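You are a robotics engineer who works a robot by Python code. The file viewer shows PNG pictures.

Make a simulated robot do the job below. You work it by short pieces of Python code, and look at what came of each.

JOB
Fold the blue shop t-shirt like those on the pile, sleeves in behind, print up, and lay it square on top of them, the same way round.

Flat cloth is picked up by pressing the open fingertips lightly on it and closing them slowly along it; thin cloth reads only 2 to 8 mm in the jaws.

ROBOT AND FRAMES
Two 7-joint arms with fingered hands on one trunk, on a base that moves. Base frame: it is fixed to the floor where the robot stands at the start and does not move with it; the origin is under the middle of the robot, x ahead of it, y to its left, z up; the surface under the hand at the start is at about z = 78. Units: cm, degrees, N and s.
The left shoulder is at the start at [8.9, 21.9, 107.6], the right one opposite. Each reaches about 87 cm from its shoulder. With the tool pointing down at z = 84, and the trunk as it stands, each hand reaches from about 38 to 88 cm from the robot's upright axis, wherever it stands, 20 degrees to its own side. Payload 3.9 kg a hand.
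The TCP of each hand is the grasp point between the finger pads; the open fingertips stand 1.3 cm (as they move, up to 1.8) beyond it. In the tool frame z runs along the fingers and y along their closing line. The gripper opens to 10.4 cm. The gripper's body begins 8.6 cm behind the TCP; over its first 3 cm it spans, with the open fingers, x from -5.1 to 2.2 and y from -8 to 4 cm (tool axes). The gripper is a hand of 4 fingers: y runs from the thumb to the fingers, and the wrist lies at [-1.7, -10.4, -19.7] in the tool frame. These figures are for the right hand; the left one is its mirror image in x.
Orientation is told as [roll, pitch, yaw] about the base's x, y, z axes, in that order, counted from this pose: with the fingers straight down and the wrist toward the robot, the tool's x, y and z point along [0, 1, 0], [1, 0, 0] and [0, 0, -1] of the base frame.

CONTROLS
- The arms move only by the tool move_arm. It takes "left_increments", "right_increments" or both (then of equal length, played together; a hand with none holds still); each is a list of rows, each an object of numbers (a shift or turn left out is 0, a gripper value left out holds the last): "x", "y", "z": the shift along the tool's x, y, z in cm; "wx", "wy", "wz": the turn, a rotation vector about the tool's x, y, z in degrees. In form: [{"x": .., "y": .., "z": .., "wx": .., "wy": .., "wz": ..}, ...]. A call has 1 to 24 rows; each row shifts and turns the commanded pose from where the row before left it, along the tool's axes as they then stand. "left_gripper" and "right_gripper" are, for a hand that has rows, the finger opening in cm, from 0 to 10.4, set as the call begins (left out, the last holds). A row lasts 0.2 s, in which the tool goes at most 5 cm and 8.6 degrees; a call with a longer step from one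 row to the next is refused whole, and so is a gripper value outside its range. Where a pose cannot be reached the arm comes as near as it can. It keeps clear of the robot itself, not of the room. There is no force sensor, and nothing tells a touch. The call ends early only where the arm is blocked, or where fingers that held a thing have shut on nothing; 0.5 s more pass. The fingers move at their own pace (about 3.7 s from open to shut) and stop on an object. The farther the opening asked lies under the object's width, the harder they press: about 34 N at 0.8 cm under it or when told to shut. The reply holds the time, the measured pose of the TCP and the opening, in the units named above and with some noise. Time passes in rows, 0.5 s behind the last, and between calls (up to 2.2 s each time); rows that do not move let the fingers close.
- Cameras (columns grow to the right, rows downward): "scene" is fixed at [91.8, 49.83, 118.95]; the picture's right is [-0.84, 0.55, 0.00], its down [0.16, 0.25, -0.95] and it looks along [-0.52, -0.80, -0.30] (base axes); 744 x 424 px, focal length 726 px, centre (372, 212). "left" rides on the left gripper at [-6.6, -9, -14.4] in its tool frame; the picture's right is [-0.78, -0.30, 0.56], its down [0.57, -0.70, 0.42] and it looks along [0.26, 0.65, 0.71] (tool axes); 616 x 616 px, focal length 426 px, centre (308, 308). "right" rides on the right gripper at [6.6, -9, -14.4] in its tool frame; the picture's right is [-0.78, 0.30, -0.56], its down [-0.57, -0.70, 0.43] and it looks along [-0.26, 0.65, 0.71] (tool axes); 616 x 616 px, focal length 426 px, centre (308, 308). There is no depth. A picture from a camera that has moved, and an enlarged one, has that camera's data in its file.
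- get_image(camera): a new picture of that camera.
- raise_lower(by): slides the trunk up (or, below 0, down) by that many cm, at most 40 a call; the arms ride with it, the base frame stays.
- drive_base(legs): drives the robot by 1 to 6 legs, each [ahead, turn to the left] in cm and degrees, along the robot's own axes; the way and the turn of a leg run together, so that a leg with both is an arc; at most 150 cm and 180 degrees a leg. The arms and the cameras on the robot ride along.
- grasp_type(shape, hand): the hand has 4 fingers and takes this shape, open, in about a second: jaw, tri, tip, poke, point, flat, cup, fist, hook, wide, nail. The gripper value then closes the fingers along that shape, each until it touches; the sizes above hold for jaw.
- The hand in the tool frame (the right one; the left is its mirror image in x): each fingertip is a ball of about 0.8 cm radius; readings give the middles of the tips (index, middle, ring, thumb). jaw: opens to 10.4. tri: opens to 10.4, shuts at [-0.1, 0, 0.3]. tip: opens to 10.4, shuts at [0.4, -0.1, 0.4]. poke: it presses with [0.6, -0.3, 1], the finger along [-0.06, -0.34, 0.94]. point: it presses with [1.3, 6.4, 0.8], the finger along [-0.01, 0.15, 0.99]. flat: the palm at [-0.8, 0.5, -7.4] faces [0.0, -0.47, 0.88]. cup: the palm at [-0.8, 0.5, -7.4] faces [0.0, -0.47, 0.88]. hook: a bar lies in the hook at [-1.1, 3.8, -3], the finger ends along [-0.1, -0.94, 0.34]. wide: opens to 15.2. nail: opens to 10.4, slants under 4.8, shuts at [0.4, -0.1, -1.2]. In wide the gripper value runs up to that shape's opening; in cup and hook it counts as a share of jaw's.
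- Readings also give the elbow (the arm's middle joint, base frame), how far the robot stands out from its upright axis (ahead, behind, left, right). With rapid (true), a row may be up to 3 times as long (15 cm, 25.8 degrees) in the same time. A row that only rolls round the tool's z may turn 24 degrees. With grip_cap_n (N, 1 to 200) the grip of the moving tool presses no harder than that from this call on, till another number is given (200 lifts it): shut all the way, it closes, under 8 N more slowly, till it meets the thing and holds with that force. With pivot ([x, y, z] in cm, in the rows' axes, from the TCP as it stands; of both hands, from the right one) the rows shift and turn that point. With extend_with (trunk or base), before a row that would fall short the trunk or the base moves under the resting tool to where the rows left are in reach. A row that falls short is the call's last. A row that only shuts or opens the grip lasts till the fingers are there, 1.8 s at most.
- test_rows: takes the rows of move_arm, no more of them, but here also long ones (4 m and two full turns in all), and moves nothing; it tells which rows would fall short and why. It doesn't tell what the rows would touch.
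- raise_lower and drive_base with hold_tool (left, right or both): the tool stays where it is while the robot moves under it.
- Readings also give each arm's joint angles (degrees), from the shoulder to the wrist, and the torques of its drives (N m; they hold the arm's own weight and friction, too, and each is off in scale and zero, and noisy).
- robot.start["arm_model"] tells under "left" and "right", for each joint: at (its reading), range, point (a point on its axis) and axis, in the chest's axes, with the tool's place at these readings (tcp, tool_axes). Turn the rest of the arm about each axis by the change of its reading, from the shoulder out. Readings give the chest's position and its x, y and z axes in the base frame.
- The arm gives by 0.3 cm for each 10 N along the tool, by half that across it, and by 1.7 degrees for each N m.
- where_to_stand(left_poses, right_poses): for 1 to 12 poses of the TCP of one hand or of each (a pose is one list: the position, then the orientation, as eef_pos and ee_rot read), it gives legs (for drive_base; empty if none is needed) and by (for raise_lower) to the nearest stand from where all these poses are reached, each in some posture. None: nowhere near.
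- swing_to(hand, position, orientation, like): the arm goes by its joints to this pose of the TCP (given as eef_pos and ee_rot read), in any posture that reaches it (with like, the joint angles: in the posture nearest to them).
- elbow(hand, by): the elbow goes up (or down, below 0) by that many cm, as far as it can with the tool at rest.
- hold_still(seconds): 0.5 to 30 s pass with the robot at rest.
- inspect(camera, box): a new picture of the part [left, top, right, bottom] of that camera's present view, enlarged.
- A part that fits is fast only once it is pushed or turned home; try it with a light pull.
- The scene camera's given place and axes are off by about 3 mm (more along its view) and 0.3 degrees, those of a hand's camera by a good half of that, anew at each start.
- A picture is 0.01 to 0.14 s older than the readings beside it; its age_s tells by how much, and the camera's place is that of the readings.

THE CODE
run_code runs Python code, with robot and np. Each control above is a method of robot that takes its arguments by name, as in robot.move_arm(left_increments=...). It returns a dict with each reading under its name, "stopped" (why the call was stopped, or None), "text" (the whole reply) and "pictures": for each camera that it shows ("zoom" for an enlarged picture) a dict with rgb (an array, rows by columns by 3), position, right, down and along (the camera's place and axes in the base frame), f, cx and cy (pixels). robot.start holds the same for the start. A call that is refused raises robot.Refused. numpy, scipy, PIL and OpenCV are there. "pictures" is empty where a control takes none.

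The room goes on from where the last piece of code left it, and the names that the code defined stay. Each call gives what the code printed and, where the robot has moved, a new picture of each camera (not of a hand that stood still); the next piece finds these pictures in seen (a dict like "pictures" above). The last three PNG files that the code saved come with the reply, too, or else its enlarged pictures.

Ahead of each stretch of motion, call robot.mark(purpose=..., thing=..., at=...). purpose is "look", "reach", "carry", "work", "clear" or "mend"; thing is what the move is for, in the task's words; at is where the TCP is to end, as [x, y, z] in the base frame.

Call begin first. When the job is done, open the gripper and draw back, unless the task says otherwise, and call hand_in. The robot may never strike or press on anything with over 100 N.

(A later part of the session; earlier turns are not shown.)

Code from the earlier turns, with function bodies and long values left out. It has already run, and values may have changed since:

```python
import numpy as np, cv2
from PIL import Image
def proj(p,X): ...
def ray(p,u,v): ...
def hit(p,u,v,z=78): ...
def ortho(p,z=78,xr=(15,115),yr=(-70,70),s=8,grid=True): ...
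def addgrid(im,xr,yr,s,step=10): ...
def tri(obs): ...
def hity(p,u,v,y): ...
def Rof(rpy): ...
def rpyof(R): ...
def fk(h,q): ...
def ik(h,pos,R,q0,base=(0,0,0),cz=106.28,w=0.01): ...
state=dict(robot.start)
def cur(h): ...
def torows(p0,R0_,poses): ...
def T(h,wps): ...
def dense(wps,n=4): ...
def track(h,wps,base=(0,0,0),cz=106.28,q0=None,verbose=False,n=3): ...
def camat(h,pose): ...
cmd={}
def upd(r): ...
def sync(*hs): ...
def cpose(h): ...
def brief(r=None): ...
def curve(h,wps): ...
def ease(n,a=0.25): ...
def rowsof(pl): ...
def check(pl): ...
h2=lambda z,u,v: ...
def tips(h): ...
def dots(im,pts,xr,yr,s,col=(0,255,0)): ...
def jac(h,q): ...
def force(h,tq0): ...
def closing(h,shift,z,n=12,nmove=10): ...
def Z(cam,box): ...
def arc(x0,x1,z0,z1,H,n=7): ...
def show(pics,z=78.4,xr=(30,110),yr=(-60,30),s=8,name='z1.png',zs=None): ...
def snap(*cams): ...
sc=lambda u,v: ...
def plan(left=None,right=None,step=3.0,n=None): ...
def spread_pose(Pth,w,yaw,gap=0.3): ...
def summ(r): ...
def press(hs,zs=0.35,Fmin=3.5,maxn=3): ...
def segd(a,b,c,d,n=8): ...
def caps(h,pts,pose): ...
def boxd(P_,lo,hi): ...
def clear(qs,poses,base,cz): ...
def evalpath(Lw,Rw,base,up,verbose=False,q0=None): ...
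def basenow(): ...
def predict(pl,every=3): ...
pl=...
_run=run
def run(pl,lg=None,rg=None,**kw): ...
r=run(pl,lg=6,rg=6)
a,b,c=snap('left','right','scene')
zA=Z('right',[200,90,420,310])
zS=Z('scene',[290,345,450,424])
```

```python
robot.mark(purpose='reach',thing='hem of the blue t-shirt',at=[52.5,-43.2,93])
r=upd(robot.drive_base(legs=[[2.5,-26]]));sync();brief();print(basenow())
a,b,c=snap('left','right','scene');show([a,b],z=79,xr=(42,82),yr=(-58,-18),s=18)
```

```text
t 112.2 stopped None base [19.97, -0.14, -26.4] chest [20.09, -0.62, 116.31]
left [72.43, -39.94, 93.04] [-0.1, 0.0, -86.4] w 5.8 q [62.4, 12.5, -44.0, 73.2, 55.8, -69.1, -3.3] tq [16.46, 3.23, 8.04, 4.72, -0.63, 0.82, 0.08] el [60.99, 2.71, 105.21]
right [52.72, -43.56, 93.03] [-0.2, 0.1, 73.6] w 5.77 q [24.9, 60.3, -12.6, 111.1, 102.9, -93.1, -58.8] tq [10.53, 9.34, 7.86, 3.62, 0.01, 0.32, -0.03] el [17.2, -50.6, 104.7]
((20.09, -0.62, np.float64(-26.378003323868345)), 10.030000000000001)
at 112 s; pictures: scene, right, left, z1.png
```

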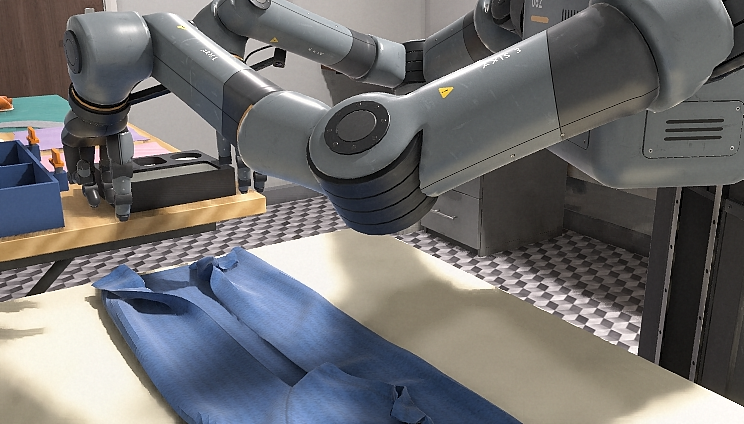

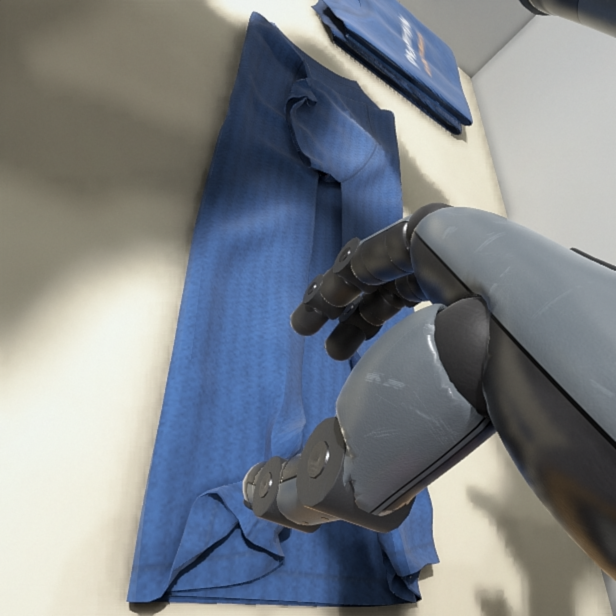

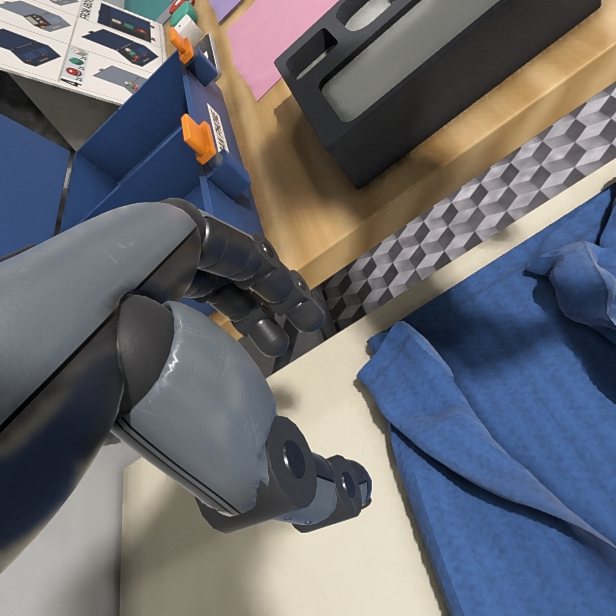

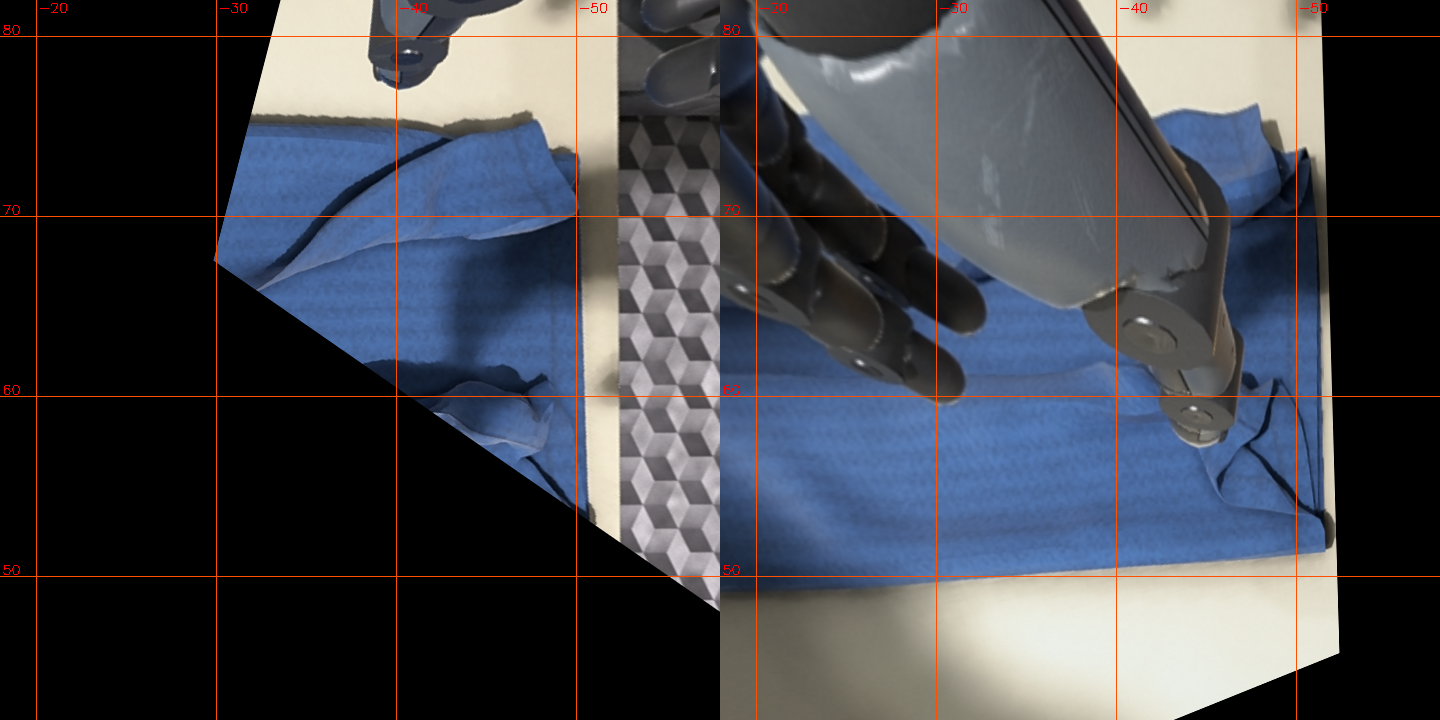

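```python
L10=seen['left'];R10=seen['right']
print('box foot',hit(L10,360,187,86.3).round(1),hit(L10,600,8,86.3).round(1),'box top',hit(L10,343,143,90.8).round(1),'desk edge',hit(L10,420,200,86.3).round(1))
Lp=np.array([70.6,-45.4,81.3,0,0,-88]);Rp=np.array([54.3,-46.0,81.3,0,0,76])
pl=plan(left=[[71,-44.8,86,0,0,-88],Lp],right=[[54,-45.5,86,0,0,76],Rp],n=7);check(pl);predict(pl)
arcp=[(-43,88,0),(-33,98,.1),(-17,102,.3),(0,97,.65),(10.5,84,1)]
Lw=[Lp,Lp-[0,0,1.8,0,0,0]]+[[70.6-1*k,y,z,0,-25*k,-88] for y,z,k in arcp]
Rw=[Rp,Rp-[0,0,1.8,0,0,0]]+[[54.3-1.5*k,y-0.5,z,0,25*k,76+8*k] for y,z,k in arcp]
pl2=plan(left=Lw,right=Rw,step=4);check(pl2);predict(pl2)
```

```text
box foot [ 67.2 -57.3  86.3] [ 49.1 -57.5  86.3] box top [ 66.3 -56.5  90.8] desk edge [ 64.3 -52.6  86.3]
left 7 rows, max step 2.4 0.55
right 7 rows, max step 2.14 0.86
every row is in reach
left fingertips at the last pose, as now bent (base frame): [[69.8, -49.1, 80.9], [71.9, -49.1, 80.9], [73.6, -44.5, 86.7], [70.5, -41.4, 81.0]]
right fingertips at the last pose, as now bent (base frame): [[54.2, -42.1, 80.9], [56.3, -42.6, 80.9], [57.1, -47.4, 86.7], [53.4, -49.7, 81.0]]
2 [0. 0.] clr [ 9.4 22.1  5.7] qL [ 65.   5. -47.  60.  56. -62.  -8.] qR [ 26.  57. -17. 104.  99. -92. -67.] el [ 59.  -1. 106.] [ 18. -50. 103.]
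5 [0. 0.] clr [ 7.9 20.8  2.8] qL [ 65.  -2. -50.  46.  57. -53. -13.] qR [ 25.  53. -22.  97.  95. -89. -73.] el [ 56.  -3. 105.] [ 19. -49. 102.]
6 [0. 0.] clr [ 7.9 20.6  2.2] qL [ 65.  -3. -50.  44.  58. -52. -14.] qR [ 25.  53. -22.  96.  94. -88. -74.] el [ 56.  -4. 105.] [ 19. -49. 101.]
least clearance (arms, chest, room) [ 7.9 20.6  2.2]
left 29 rows, max step 4.54 2.01
right 29 rows, max step 4.39 2.08
every row is in reach
left fingertips at the last pose, as now bent (base frame): [[68.7, 7.0, 85.2], [70.8, 7.0, 85.2], [72.5, 13.6, 88.6], [69.5, 13.9, 82.1]]
right fingertips at the last pose, as now bent (base frame): [[52.1, 13.3, 82.1], [54.2, 13.1, 82.1], [55.9, 11.4, 89.2], [52.4, 6.4, 85.4]]
2 [0. 0.] clr [ 9.6 22.2  5.9] qL [ 64.   6. -47.  63.  55. -63.  -6.] qR [ 25.  57. -17. 105.  99. -92. -66.] el [ 59.  -0. 105.] [ 18. -50. 103.]
5 [0. 0.] clr [ 7.9 20.7  1.8] qL [ 65.  -3. -50.  45.  57. -52. -14.] qR [ 24.  52. -23.  96.  94. -88. -75.] el [ 56.  -4. 105.] [ 19. -49. 101.]
8 [0. 0.] clr [ 7.5 21.9  7.5] qL [ 63.   6. -48.  64.  55. -62.  -6.] qR [ 26.  56. -18. 106.  99. -92. -64.] el [ 59.   0. 105.] [ 19. -50. 103.]
11 [0. 0.] clr [ 7.4 23.6 17.8] qL [ 56.  20. -40.  91.  56. -75.   0.] qR [ 33.  57. -18. 120. 102. -94. -45.] el [ 62.   7. 104.] [ 21. -50. 105.]
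14 [0. 0.] clr [ 7.5 24.7 20.9] qL [ 46.  33. -29. 113.  62. -82.   1.] qR [ 43.  50. -25. 130.  98. -93. -27.] el [ 62.  16. 102.] [ 26. -50. 106.]
17 [0. 0.] clr [ 7.5 21.2 18.1] qL [ 28.  43. -11. 129.  72. -84.  -6.] qR [ 56.  38. -40. 133.  89. -92.  -9.] el [58. 25. 99.] [ 34. -46. 106.]
20 [0. 0.] clr [ 7.4 15.7 20.2] qL [  3.  42.  11. 136.  82. -84. -23.] qR [ 65.  21. -57. 126.  77. -91.   2.] el [49. 32. 95.] [ 41. -38. 107.]
23 [0. 0.] clr [ 7.4 11.8 22.3] qL [-12.  35.  23. 133.  90. -85. -42.] qR [ 70.   7. -69. 114.  70. -87.   6.] el [41. 33. 93.] [ 44. -32. 107.]
26 [0. 0.] clr [ 7.4 10.4 22.7] qL [-18.  30.  26. 125.  93. -85. -57.] qR [ 70.  -2. -78. 103.  66. -83.   5.] el [37. 33. 93.] [ 45. -27. 106.]
28 [0. 0.] clr [ 7.4 10.3 23. ] qL [-19.  28.  26. 121.  94. -85. -63.] qR [ 70.  -6. -81.  98.  64. -81.   5.] el [36. 33. 92.] [ 45. -25. 105.]
least clearance (arms, chest, room) [ 7.4 10.3  1.8]
at 112 s; pictures: scene
```

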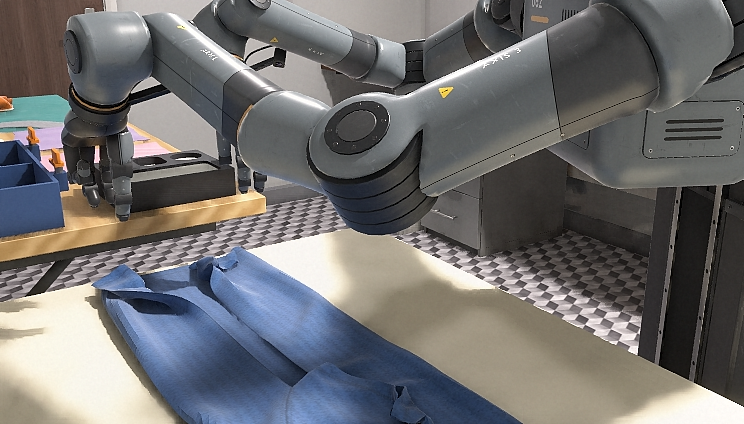

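```python
robot.mark(purpose='reach',thing='hem of the blue t-shirt',at=[54.3,-46,81.5])
Lp[2]=81.8;Rp[2]=81.8
r=run(plan(left=[[71,-44.8,86,0,0,-88],Lp],right=[[54,-45.5,86,0,0,76],Rp],n=7),lg=5.4,rg=5.4);brief()
a,b=snap('left','right')
A=dots(ortho(a,z=79.2,xr=(48,80),yr=(-58,-34),s=22),tips('left')[[0,1,3]],(48,80),(-58,-34),22)
B=dots(ortho(b,z=79.0,xr=(48,80),yr=(-58,-34),s=22),tips('right')[[0,1,3]],(48,80),(-58,-34),22)
C=ortho(L10,z=86.3,xr=(48,80),yr=(-64,-44),s=22)
Image.fromarray(np.hstack([A,B,C])).save('z1.png')
```

```text
t 114.2 stopped None base [19.97, -0.14, -26.4] chest [20.12, -0.58, 116.36]
left [70.6, -45.37, 81.79] [0.0, -0.1, -87.8] w 5.33 q [65.7, -1.2, -52.7, 45.9, 59.4, -51.5, -12.2] tq [17.04, 0.96, 5.92, 4.67, -0.59, 0.77, 0.09] el [56.7, -3.31, 105.2]
right [54.26, -45.95, 81.77] [0.0, 0.1, 75.8] w 5.33 q [24.4, 52.9, -21.9, 96.9, 94.0, -88.8, -73.6] tq [11.26, 8.84, 7.7, 4.7, 0.02, 0.17, 0.01] el [18.92, -48.72, 101.41]
at 114 s; pictures: scene, right, left, z1.png
```

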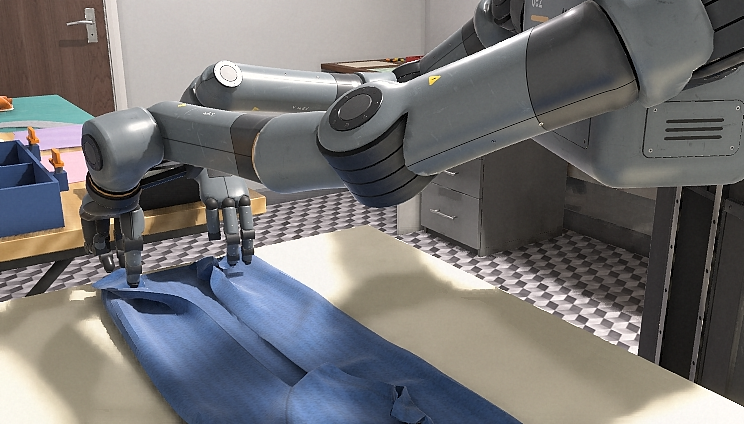

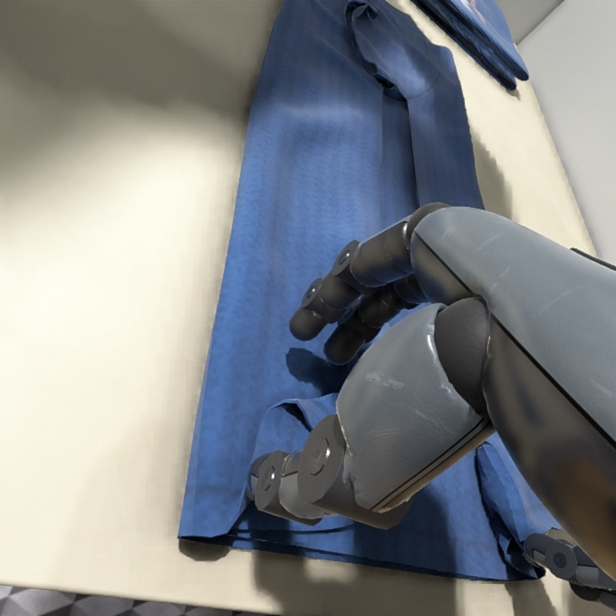

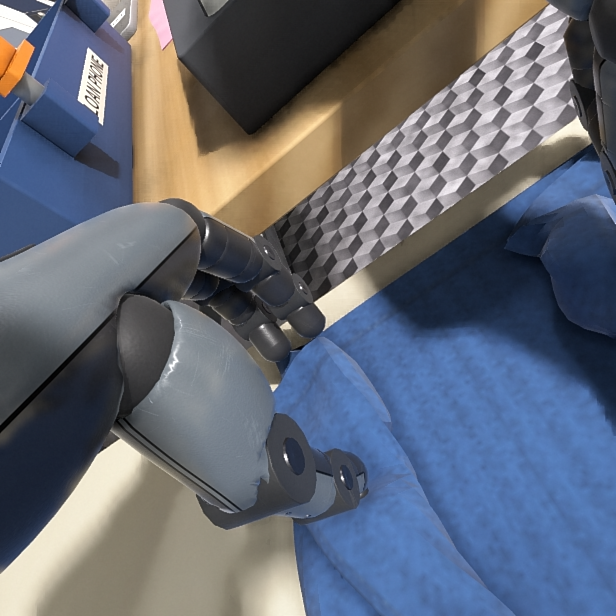

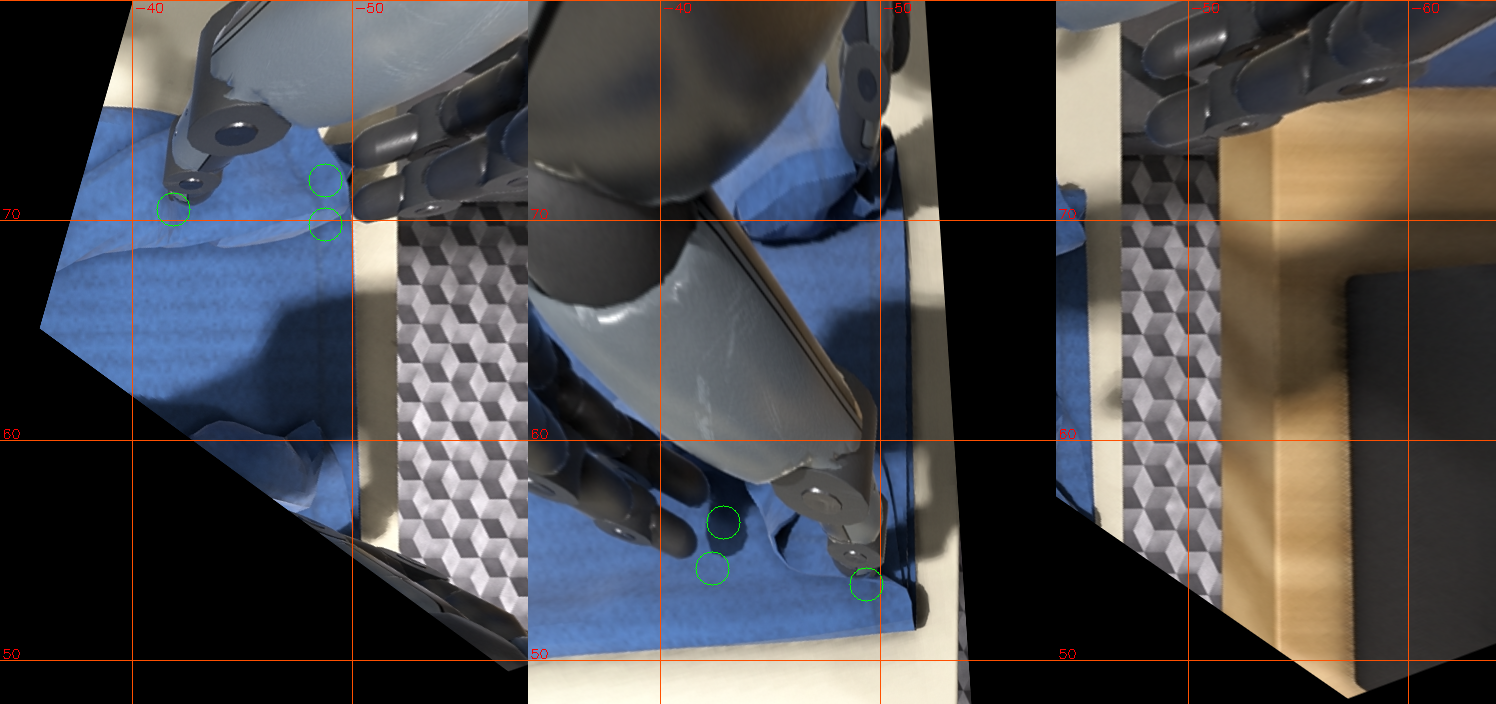

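```python
robot.mark(purpose='reach',thing='hem of the blue t-shirt',at=[54.3,-46,79.6])
tq0={h:state[h+'_joint torques'] for h in('left','right')}
r=run(plan(left=[[70.9,-45.1,79.6,0,0,-88]],right=[[54.3,-46,79.5,0,0,76]],n=4))
press(['left','right'],Fmin=5)
brief()
```

```text
left cmd z 79.6 [70.82, -45.1, 79.85] F [-0.4 -1.4  3.1]
right cmd z 79.5 [54.32, -45.97, 79.87] F [-1.5 -1.6  7.6]
left cmd z 79.25 [70.8, -45.18, 79.82] F [-0.1 -1.5  7.9]
right cmd z 79.5 [54.28, -45.95, 79.9] F [-1.2 -1.8  7.6]
t 115.9 stopped None base [19.97, -0.14, -26.4] chest [19.95, -0.44, 116.31]
left [70.8, -45.18, 79.82] [0.2, -0.2, -87.9] w 5.39 q [67.3, -1.9, -57.4, 41.0, 65.0, -47.2, -14.4] tq [12.87, 1.9, 3.13, 2.0, -0.4, -0.23, -0.02] el [56.38, -3.9, 105.7]
right [54.28, -45.95, 79.9] [-0.3, 0.3, 75.7] w 5.46 q [24.1, 51.6, -23.2, 94.9, 92.4, -87.4, -75.6] tq [9.38, 7.41, 4.76, 3.51, -0.21, 0.11, -0.07] el [19.11, -48.3, 100.7]
at 116 s; pictures: scene, right, left
```

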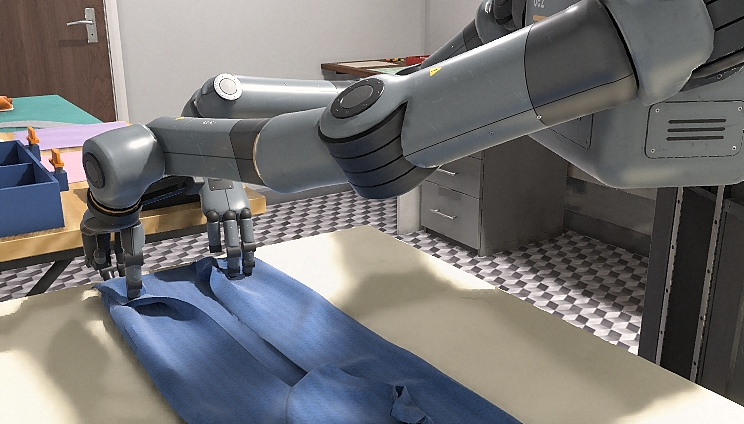

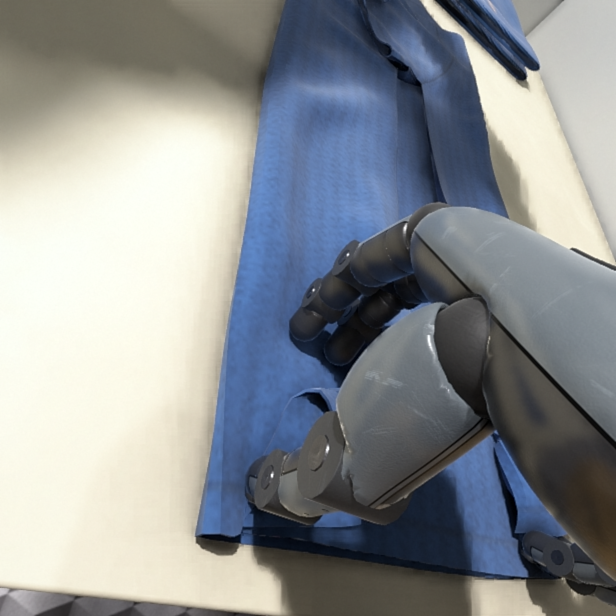

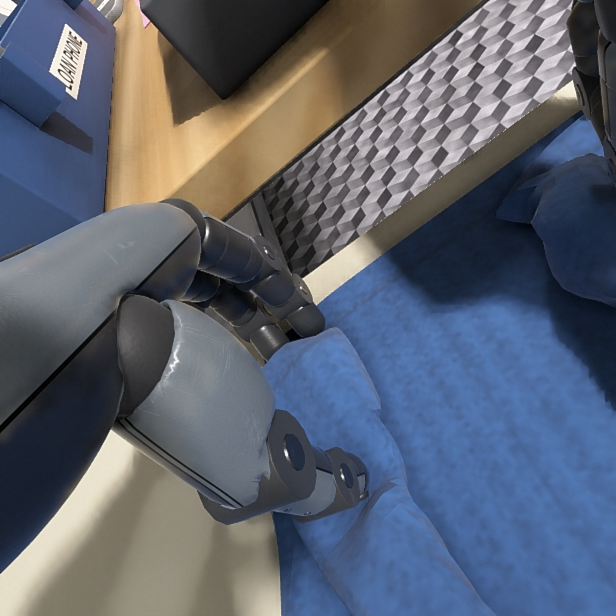

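```python
robot.mark(purpose='work',thing='pinch the hem of the blue t-shirt',at=[54.5,-45,79.5])
r=run({'left':closing('left',-1.0,79.25,n=11,nmove=8),'right':closing('right',1.0,79.4,n=11,nmove=8)},lg=0,rg=0);brief()
for h in('left','right'): print(state[h+'_fingertips'])
robot.mark(purpose='work',thing='fold the hem of the blue t-shirt up to the collar',at=[54.5,-43,86])
l=cpose('left');rr=cpose('right')
r=run(plan(left=[l+[0.1,0.4,2.5,0,0,0],l+[0.2,2,7,0,0,0]],right=[rr+[-0.1,0.4,2.5,0,0,0],rr+[-0.3,2,7,0,0,0]],n=6));brief()
for h in('left','right'): print(state[h+'_fingertips'])
a=Z('left',[240,280,460,500]);b=Z('right',[150,300,390,540])
Image.fromarray(np.clip(np.hstack([a['rgb'],b['rgb']])*1.4,0,255).astype(np.uint8)).save('z1.png')
```

```text
t 118.7 stopped None base [19.97, -0.14, -26.4] chest [19.98, -0.44, 116.36]
left [70.74, -44.06, 79.76] [0.2, -0.2, -87.8] w 0.0 q [65.3, 2.4, -60.0, 48.3, 64.3, -47.5, -10.6] tq [12.66, 2.3, 4.18, 2.06, -0.59, 0.17, -0.06] el [57.71, -1.91, 105.0]
right [54.55, -44.92, 79.89] [-0.3, 0.4, 75.8] w 0.0 q [23.9, 51.2, -23.7, 96.3, 91.7, -86.8, -74.2] tq [8.92, 7.67, 4.85, 2.97, -0.04, -0.06, -0.12] el [19.2, -48.21, 100.59]
[[-0.65, 0.2, 0.43], [1.04, 0.25, 0.32], [3.02, -0.67, -5.65], [0.06, -1.78, 0.25]]
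[[0.77, -0.01, 0.36], [-1.06, 0.16, 0.3], [-3.04, -0.67, -5.61], [-0.1, -1.83, 0.28]]
t 120.5 stopped None base [19.97, -0.14, -26.4] chest [20.14, -0.58, 116.37]
left [70.99, -42.05, 86.23] [0.1, -0.2, -87.8] w 0.0 q [64.4, 11.8, -56.8, 66.1, 61.3, -56.2, -2.9] tq [16.96, 3.26, 8.29, 3.67, -0.82, 0.67, 0.03] el [60.68, 1.8, 105.59]
right [54.27, -43.02, 86.44] [0.0, 0.1, 75.8] w 0.0 q [24.6, 54.6, -19.3, 105.4, 96.1, -90.4, -65.5] tq [11.77, 7.81, 7.5, 3.61, 0.01, 0.06, -0.06] el [18.49, -49.21, 102.2]
[[-0.64, 0.28, 0.43], [1.12, 0.17, 0.4], [2.97, -0.47, -6.38], [0.1, -1.71, 0.23]]
[[0.72, 0.24, 0.45], [-1.08, 0.19, 0.48], [-2.93, -0.38, -6.44], [-0.01, -1.73, 0.32]]
at 121 s; pictures: scene, right, left, z1.png
```

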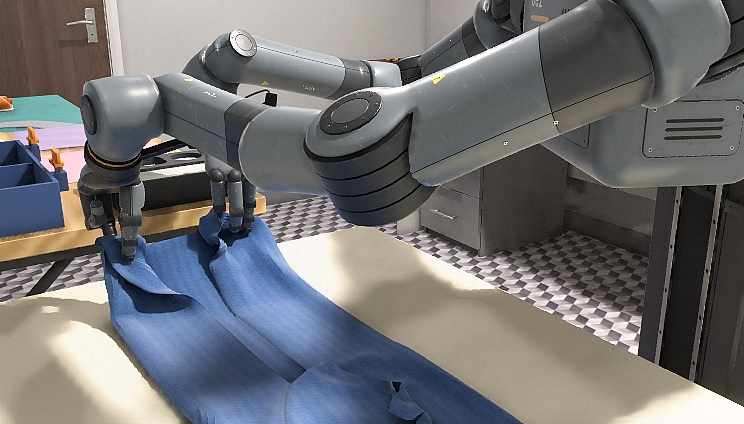

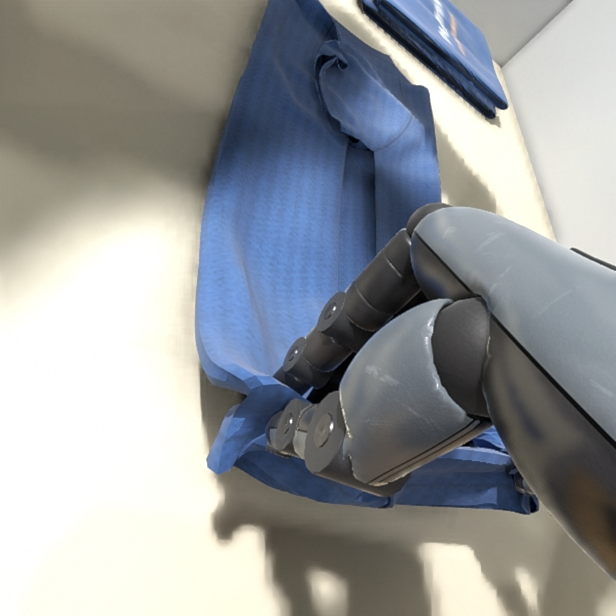

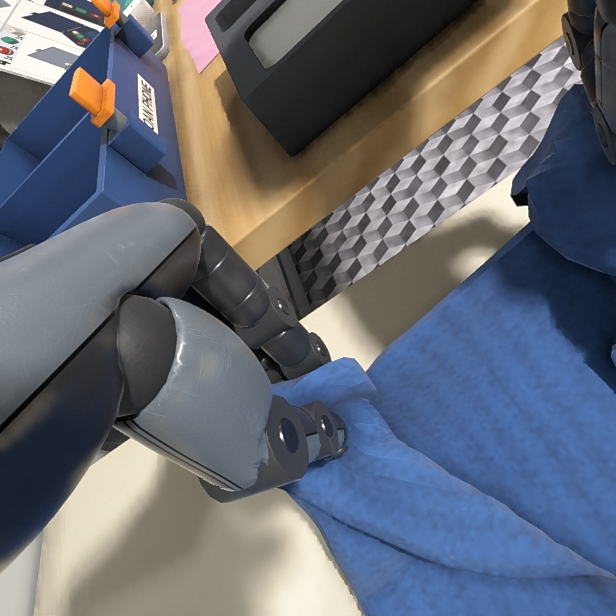

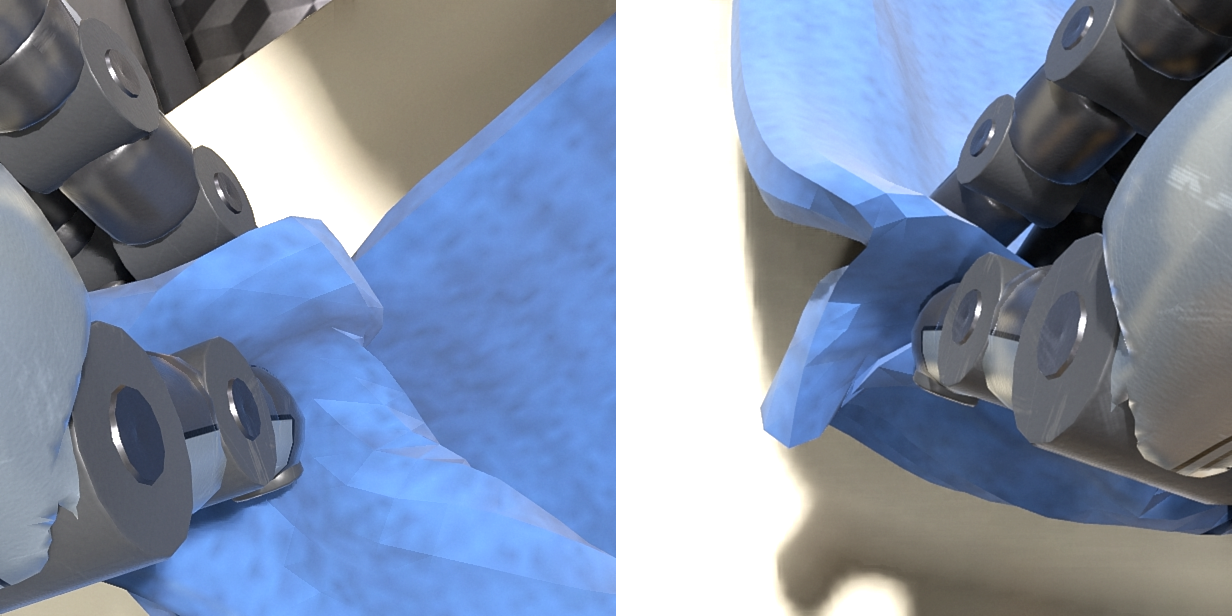

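```python
def halfpath(tl,tr,yend=4.8,zend=84):
    arcp=[(-34,94.5,.1),(-19,98.5,.35),(-4,94,.75),(yend,zend,1)]
    Lw=[[71-0.9*k,y+0.4,z,0,-tl*k,-88] for y,z,k in arcp]
    Rw=[[54.2-0.9*k,y-0.4,z,0,tr*k,76+8*k] for y,z,k in arcp]
    return plan(left=Lw,right=Rw,n=24)
for tl,tr in ((35,35),(42,42)):
    pl=halfpath(tl,tr);check(pl);predict(pl,4)
```

```text
left 24 rows, max step 3.04 2.82
right 24 rows, max step 3.04 2.9
every row is in reach
left fingertips at the last pose, as now bent (base frame): [[69.4, 4.8, 83.8], [71.2, 5.0, 83.7], [72.9, 9.5, 88.9], [70.1, 6.6, 82.8]]
right fingertips at the last pose, as now bent (base frame): [[52.6, 4.4, 83.5], [54.4, 4.3, 83.5], [56.7, 7.5, 89.4], [53.2, 2.9, 84.7]]
3 [0. 0.] clr [ 8.3 24.4 12.3] qL [ 62.  21. -53.  82.  61. -62.   1.] qR [ 27.  56. -18. 114.  97. -92. -56.] el [ 63.   6. 106.] [ 19. -50. 103.]
7 [0. 0.] clr [ 8.1 26.4 20.5] qL [ 52.  38. -45. 106.  64. -66.   4.] qR [ 35.  53. -24. 127.  95. -93. -37.] el [ 64.  16. 105.] [ 23. -50. 104.]
11 [0. 0.] clr [ 7.8 23.1 17.8] qL [ 33.  55. -28. 126.  74. -61.  -3.] qR [ 49.  41. -39. 132.  86. -96. -16.] el [ 60.  28. 104.] [ 32. -47. 105.]
15 [0. 0.] clr [ 7.5 17.  17.9] qL [ -2.  60.   0. 133.  92. -53. -28.] qR [ 62.  22. -59. 125.  75. -98.  -2.] el [ 49.  38. 102.] [ 40. -39. 106.]
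19 [0. 0.] clr [ 7.4 12.5 17. ] qL [-19.  49.  14. 126. 107. -59. -57.] qR [ 68.   5. -73. 110.  67. -96.   3.] el [41. 39. 98.] [ 44. -31. 106.]
23 [0. 0.] clr [ 7.3 11.3 18. ] qL [-22.  43.  15. 117. 112. -64. -71.] qR [ 68.  -3. -80.  99.  64. -92.   3.] el [38. 38. 97.] [ 44. -27. 105.]
least clearance (arms, chest, room) [ 7.3 11.3  7.8]
left 24 rows, max step 3.04 3.39
right 24 rows, max step 3.04 3.45
every row is in reach
left fingertips at the last pose, as now bent (base frame): [[69.4, 4.8, 83.9], [71.2, 4.9, 83.8], [72.9, 10.1, 88.4], [70.1, 6.4, 82.7]]
right fingertips at the last pose, as now bent (base frame): [[52.6, 4.4, 83.6], [54.4, 4.2, 83.6], [56.7, 8.1, 89.0], [53.2, 3.0, 84.9]]
3 [0. 0.] clr [ 8.3 24.4 12.3] qL [ 62.  21. -53.  82.  61. -62.   1.] qR [ 27.  56. -19. 114.  97. -92. -56.] el [ 63.   6. 106.] [ 19. -50. 103.]
7 [0. 0.] clr [ 8.1 26.4 20.6] qL [ 52.  38. -44. 106.  64. -65.   3.] qR [ 36.  52. -24. 127.  94. -94. -36.] el [ 64.  16. 105.] [ 23. -50. 104.]
11 [0. 0.] clr [ 7.7 22.8 17.8] qL [ 31.  56. -26. 126.  74. -59.  -4.] qR [ 51.  40. -40. 132.  85. -98. -15.] el [ 60.  29. 104.] [ 32. -46. 105.]
15 [0. 0.] clr [ 7.4 16.6 18. ] qL [ -5.  57.   3. 132.  95. -52. -33.] qR [  65.   20.  -60.  123.   75. -101.    0.] el [ 48.  38. 101.] [ 42. -38. 107.]
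19 [0. 0.] clr [ 7.2 12.  18.2] qL [-20.  44.  15. 123. 112. -61. -63.] qR [  71.    2.  -74.  106.   69. -100.    4.] el [39. 38. 97.] [ 45. -29. 107.]
23 [0. 0.] clr [ 7.2 11.3 19.5] qL [-21.  38.  17. 113. 117. -68. -77.] qR [ 71.  -8. -82.  94.  67. -96.   3.] el [37. 36. 95.] [ 45. -24. 106.]
least clearance (arms, chest, room) [ 7.2 11.3  7.8]
at 121 s; pictures: scene
```

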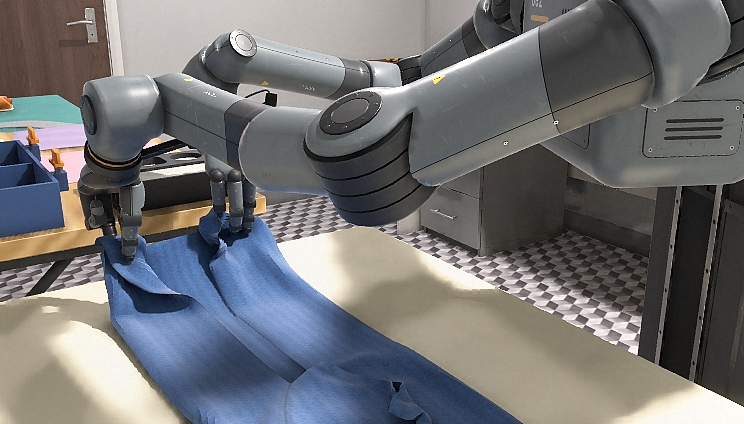

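```python
robot.mark(purpose='work',thing='fold the hem of the blue t-shirt up to the collar',at=[53.3,4.2,84])
pl=halfpath(38,38,4.5,84);r=run(pl);brief()
a,b,c=snap('left','right','scene');show([a,b,c],zs=[79.2,79.2,79.6],xr=(40,85),yr=(-28,28),s=11)
```

```text
t 126.1 stopped None base [19.97, -0.14, -26.4] chest [20.16, -0.52, 116.26]
left [70.04, 4.93, 83.92] [-0.1, -38.3, -88.0] w 0.0 q [-22.5, 44.8, 13.8, 115.4, 117.9, -62.3, -75.1] tq [4.21, 12.11, 7.91, 5.42, 0.5, 0.64, 0.13] el [38.5, 38.22, 97.2]
right [53.37, 4.17, 83.92] [-0.1, 38.1, 84.0] w 0.0 q [80.1, -2.5, -84.9, 98.2, 74.1, -85.3, 6.1] tq [9.82, 1.04, 8.92, 2.77, -0.4, 0.03, -0.06] el [46.39, -25.99, 110.1]
at 127 s; pictures: scene, right, left, z1.png
```

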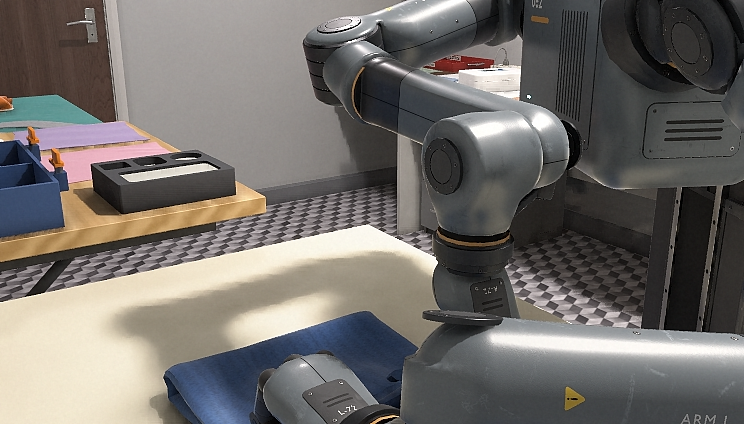

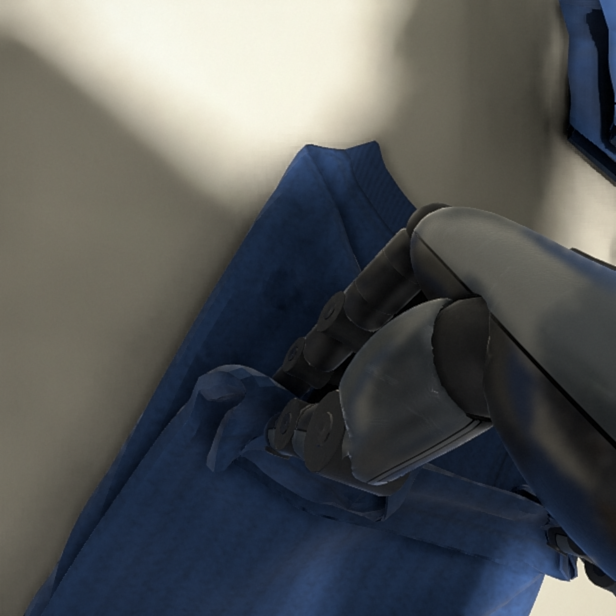

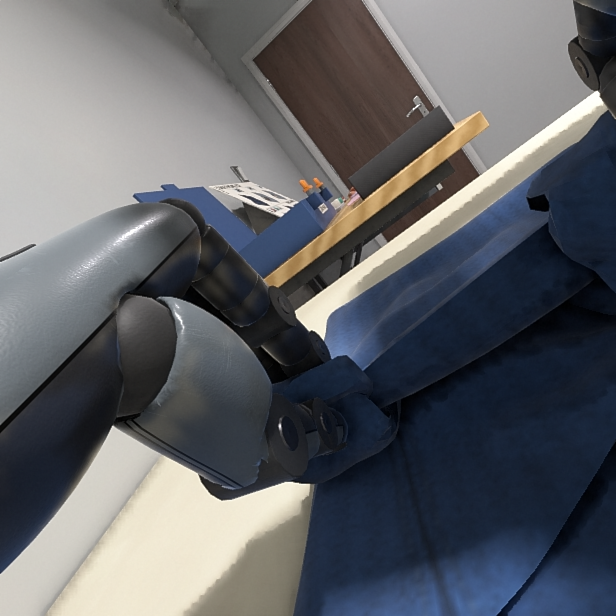

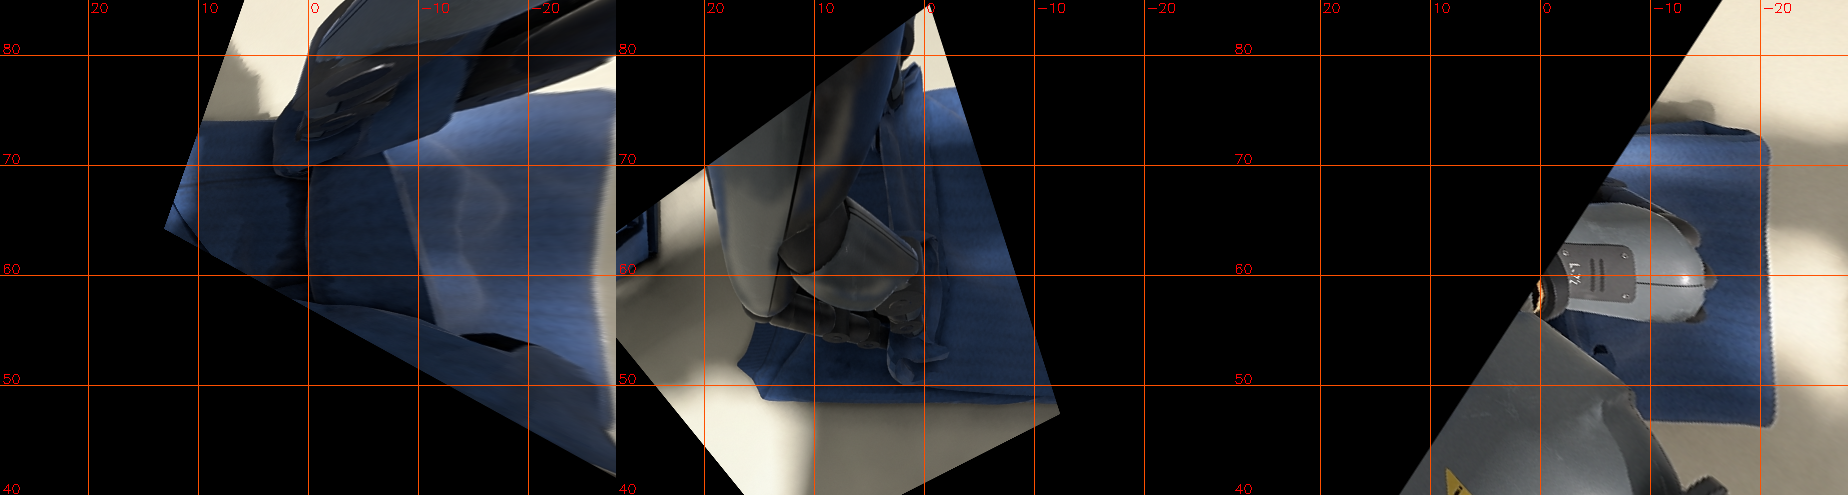

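```python
def pair(c,phi,z,pitch,dl=-20,dr=15,half=9.3):
    # c: midpoint xy, phi: direction (deg) in which the fingers side faces; returns left,right poses
    s=np.array([-np.sin(np.radians(phi)),np.cos(np.radians(phi))])
    return [*(np.array(c)+s*half),z,0,pitch,phi+dl],[*(np.array(c)-s*half),z,0,pitch,phi+dr]
def seq(items,**k):
    P_=[pair(*it,**k) for it in items];return [p[0] for p in P_],[p[1] for p in P_]
pick=[((62,-16),90,86,-8),((62,-16),90,79.8,-8),((62,-10),90,92,-8),((62,2),88,104,-8)]
for dl in (-20,-35):
  for base in ((8,0,0),(8,0,15),(5,0,10),(10,-10,10),(8,-15,20),(12,-20,30),(2,-5,15)):
    for up in (10,18):
        print(dl,base,up,evalpath(*seq(pick,dl=dl),base,up,q0={'left':[55,10,-65,80,10,-80,120],'right':[35,30,-20,80,90,-80,-70]}))
```

```text
-20 (8, 0, 0) 10 [ 0.1  2.  -6.6 18.  23.4]
-20 (8, 0, 0) 18 [ 1.5  2.  -3.6 15.4 23.6]
-20 (8, 0, 15) 10 [ 5.2  2.  -2.7 16.7 19.5]
-20 (8, 0, 15) 18 [ 7.2  2.  -1.1 15.4 23.4]
-20 (5, 0, 10) 10 [ 3.9  2.  -4.3 16.8 23.4]
-20 (5, 0, 10) 18 [ 6.   2.  -3.8 15.7 23.6]
-20 (10, -10, 10) 10 [ 0.4  2.   0.4 20.3 13.3]
-20 (10, -10, 10) 18 [ 0.3  2.   0.5 18.1 18.8]
-20 (8, -15, 20) 10 [ 0.   2.   1.9 19.4 11.1]
-20 (8, -15, 20) 18 [ 0.   2.   2.4 16.5 16.4]
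-20 (12, -20, 30) 10 [ 0.   2.   4.8 15.   5.6]
-20 (12, -20, 30) 18 [ 0.   2.   5.  14.8 10.9]
-20 (2, -5, 15) 10 [ 3.3  2.  -4.  16.8 23.2]
-20 (2, -5, 15) 18 [ 5.4  2.  -2.9 15.7 23.6]
-35 (8, 0, 0) 10 [ 0.   2.  -4.4 19.9 23.4]
-35 (8, 0, 0) 18 [ 1.2  2.  -2.1 15.2 23.6]
-35 (8, 0, 15) 10 [ 3.2  2.  -2.6 15.9 19.5]
-35 (8, 0, 15) 18 [ 5.2  2.  -0.1 14.8 23.4]
-35 (5, 0, 10) 10 [ 1.8  2.  -4.4 16.8 23.4]
-35 (5, 0, 10) 18 [ 4.   2.  -2.3 15.3 23.6]
-35 (10, -10, 10) 10 [ 0.   2.   1.6 18.4 13.3]
-35 (10, -10, 10) 18 [ 0.   2.   2.3 18.2 18.8]
-35 (8, -15, 20) 10 [ 0.   2.   3.4 17.9 11.1]
-35 (8, -15, 20) 18 [ 0.   2.   3.7  6.8 16.4]
-35 (12, -20, 30) 10 [ 0.   2.   6.2 13.1  5.6]
-35 (12, -20, 30) 18 [ 0.   2.   6.4  7.5 10.9]
-35 (2, -5, 15) 10 [ 1.   2.  -3.5 16.5 23.2]
-35 (2, -5, 15) 18 [ 3.2  2.  -1.1 15.3 23.6]
at 127 s; pictures: none, as the robot has not moved
```

```python
robot.mark(purpose='clear',thing='hem of the blue t-shirt',at=[54,8,92])
l=cpose('left');rr=cpose('right')
r=run({'left':[l+np.array([0,0.25,-0.15,0,0,0])*min(i,3) for i in range(1,5)],'right':[rr+np.array([0,0.25,-0.15,0,0,0])*min(i,3) for i in range(1,5)]},lg=4,rg=4)
pl=plan(left=[l+[0,5,3,0,2,0],[69,13,92,0,-18,-78]],right=[rr+[0,4.5,3.5,0,-2,0],[55,7,94,0,18,86]],n=9);check(pl);predict(pl,4)
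r=run(pl);brief()
a,b,c=snap('left','right','scene');show([a,b,c],zs=[80,80,81],xr=(40,85),yr=(-28,28),s=11)
```

```text
left 9 rows, max step 2.08 5.13
right 9 rows, max step 1.96 4.58
every row is in reach
left fingertips at the last pose, as now bent (base frame): [[68.7, 10.2, 92.4], [70.6, 10.6, 92.4], [71.4, 16.0, 96.9], [68.4, 15.7, 90.8]]
right fingertips at the last pose, as now bent (base frame): [[54.3, 9.6, 92.7], [56.3, 9.5, 92.7], [58.1, 7.8, 99.3], [54.8, 4.2, 94.6]]
3 [0. 0.] clr [ 7.6 11.2 15.2] qL [-28.  49.  25. 118. 122. -68. -72.] qR [ 89.  -7. -81.  95.  81. -83.   8.] el [ 37.  41. 100.] [ 47. -23. 114.]
7 [0. 0.] clr [ 6.9 12.7 12.3] qL [-39.  56.  35. 132. 111. -61. -52.] qR [ 84.   6. -73. 107.  80. -77.   4.] el [ 35.  43. 105.] [ 47. -30. 113.]
8 [0. 0.] clr [ 6.7 13.2 11.9] qL [-41.  57.  36. 134. 109. -60. -48.] qR [ 82.   8. -72. 108.  80. -76.   3.] el [ 35.  44. 106.] [ 46. -31. 113.]
least clearance (arms, chest, room) [ 6.7 11.2 11.9]
t 131.1 stopped None base [19.97, -0.14, -26.4] chest [20.15, -0.56, 116.29]
left [68.96, 13.06, 91.97] [0.1, -18.4, -78.0] w 4.19 q [-42.0, 58.8, 36.4, 133.5, 110.5, -58.0, -49.2] tq [2.15, 11.25, 8.31, 2.97, -0.1, 0.7, 0.18] el [35.3, 44.11, 106.81]
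right [55.02, 7.06, 93.98] [0.0, 18.0, 85.7] w 4.15 q [100.6, 12.2, -81.3, 108.8, 93.9, -59.3, 3.8] tq [10.81, 5.14, 9.13, -0.71, -0.5, 0.29, -0.08] el [46.69, -30.19, 122.39]
at 131 s; pictures: scene, right, left, z1.png
```

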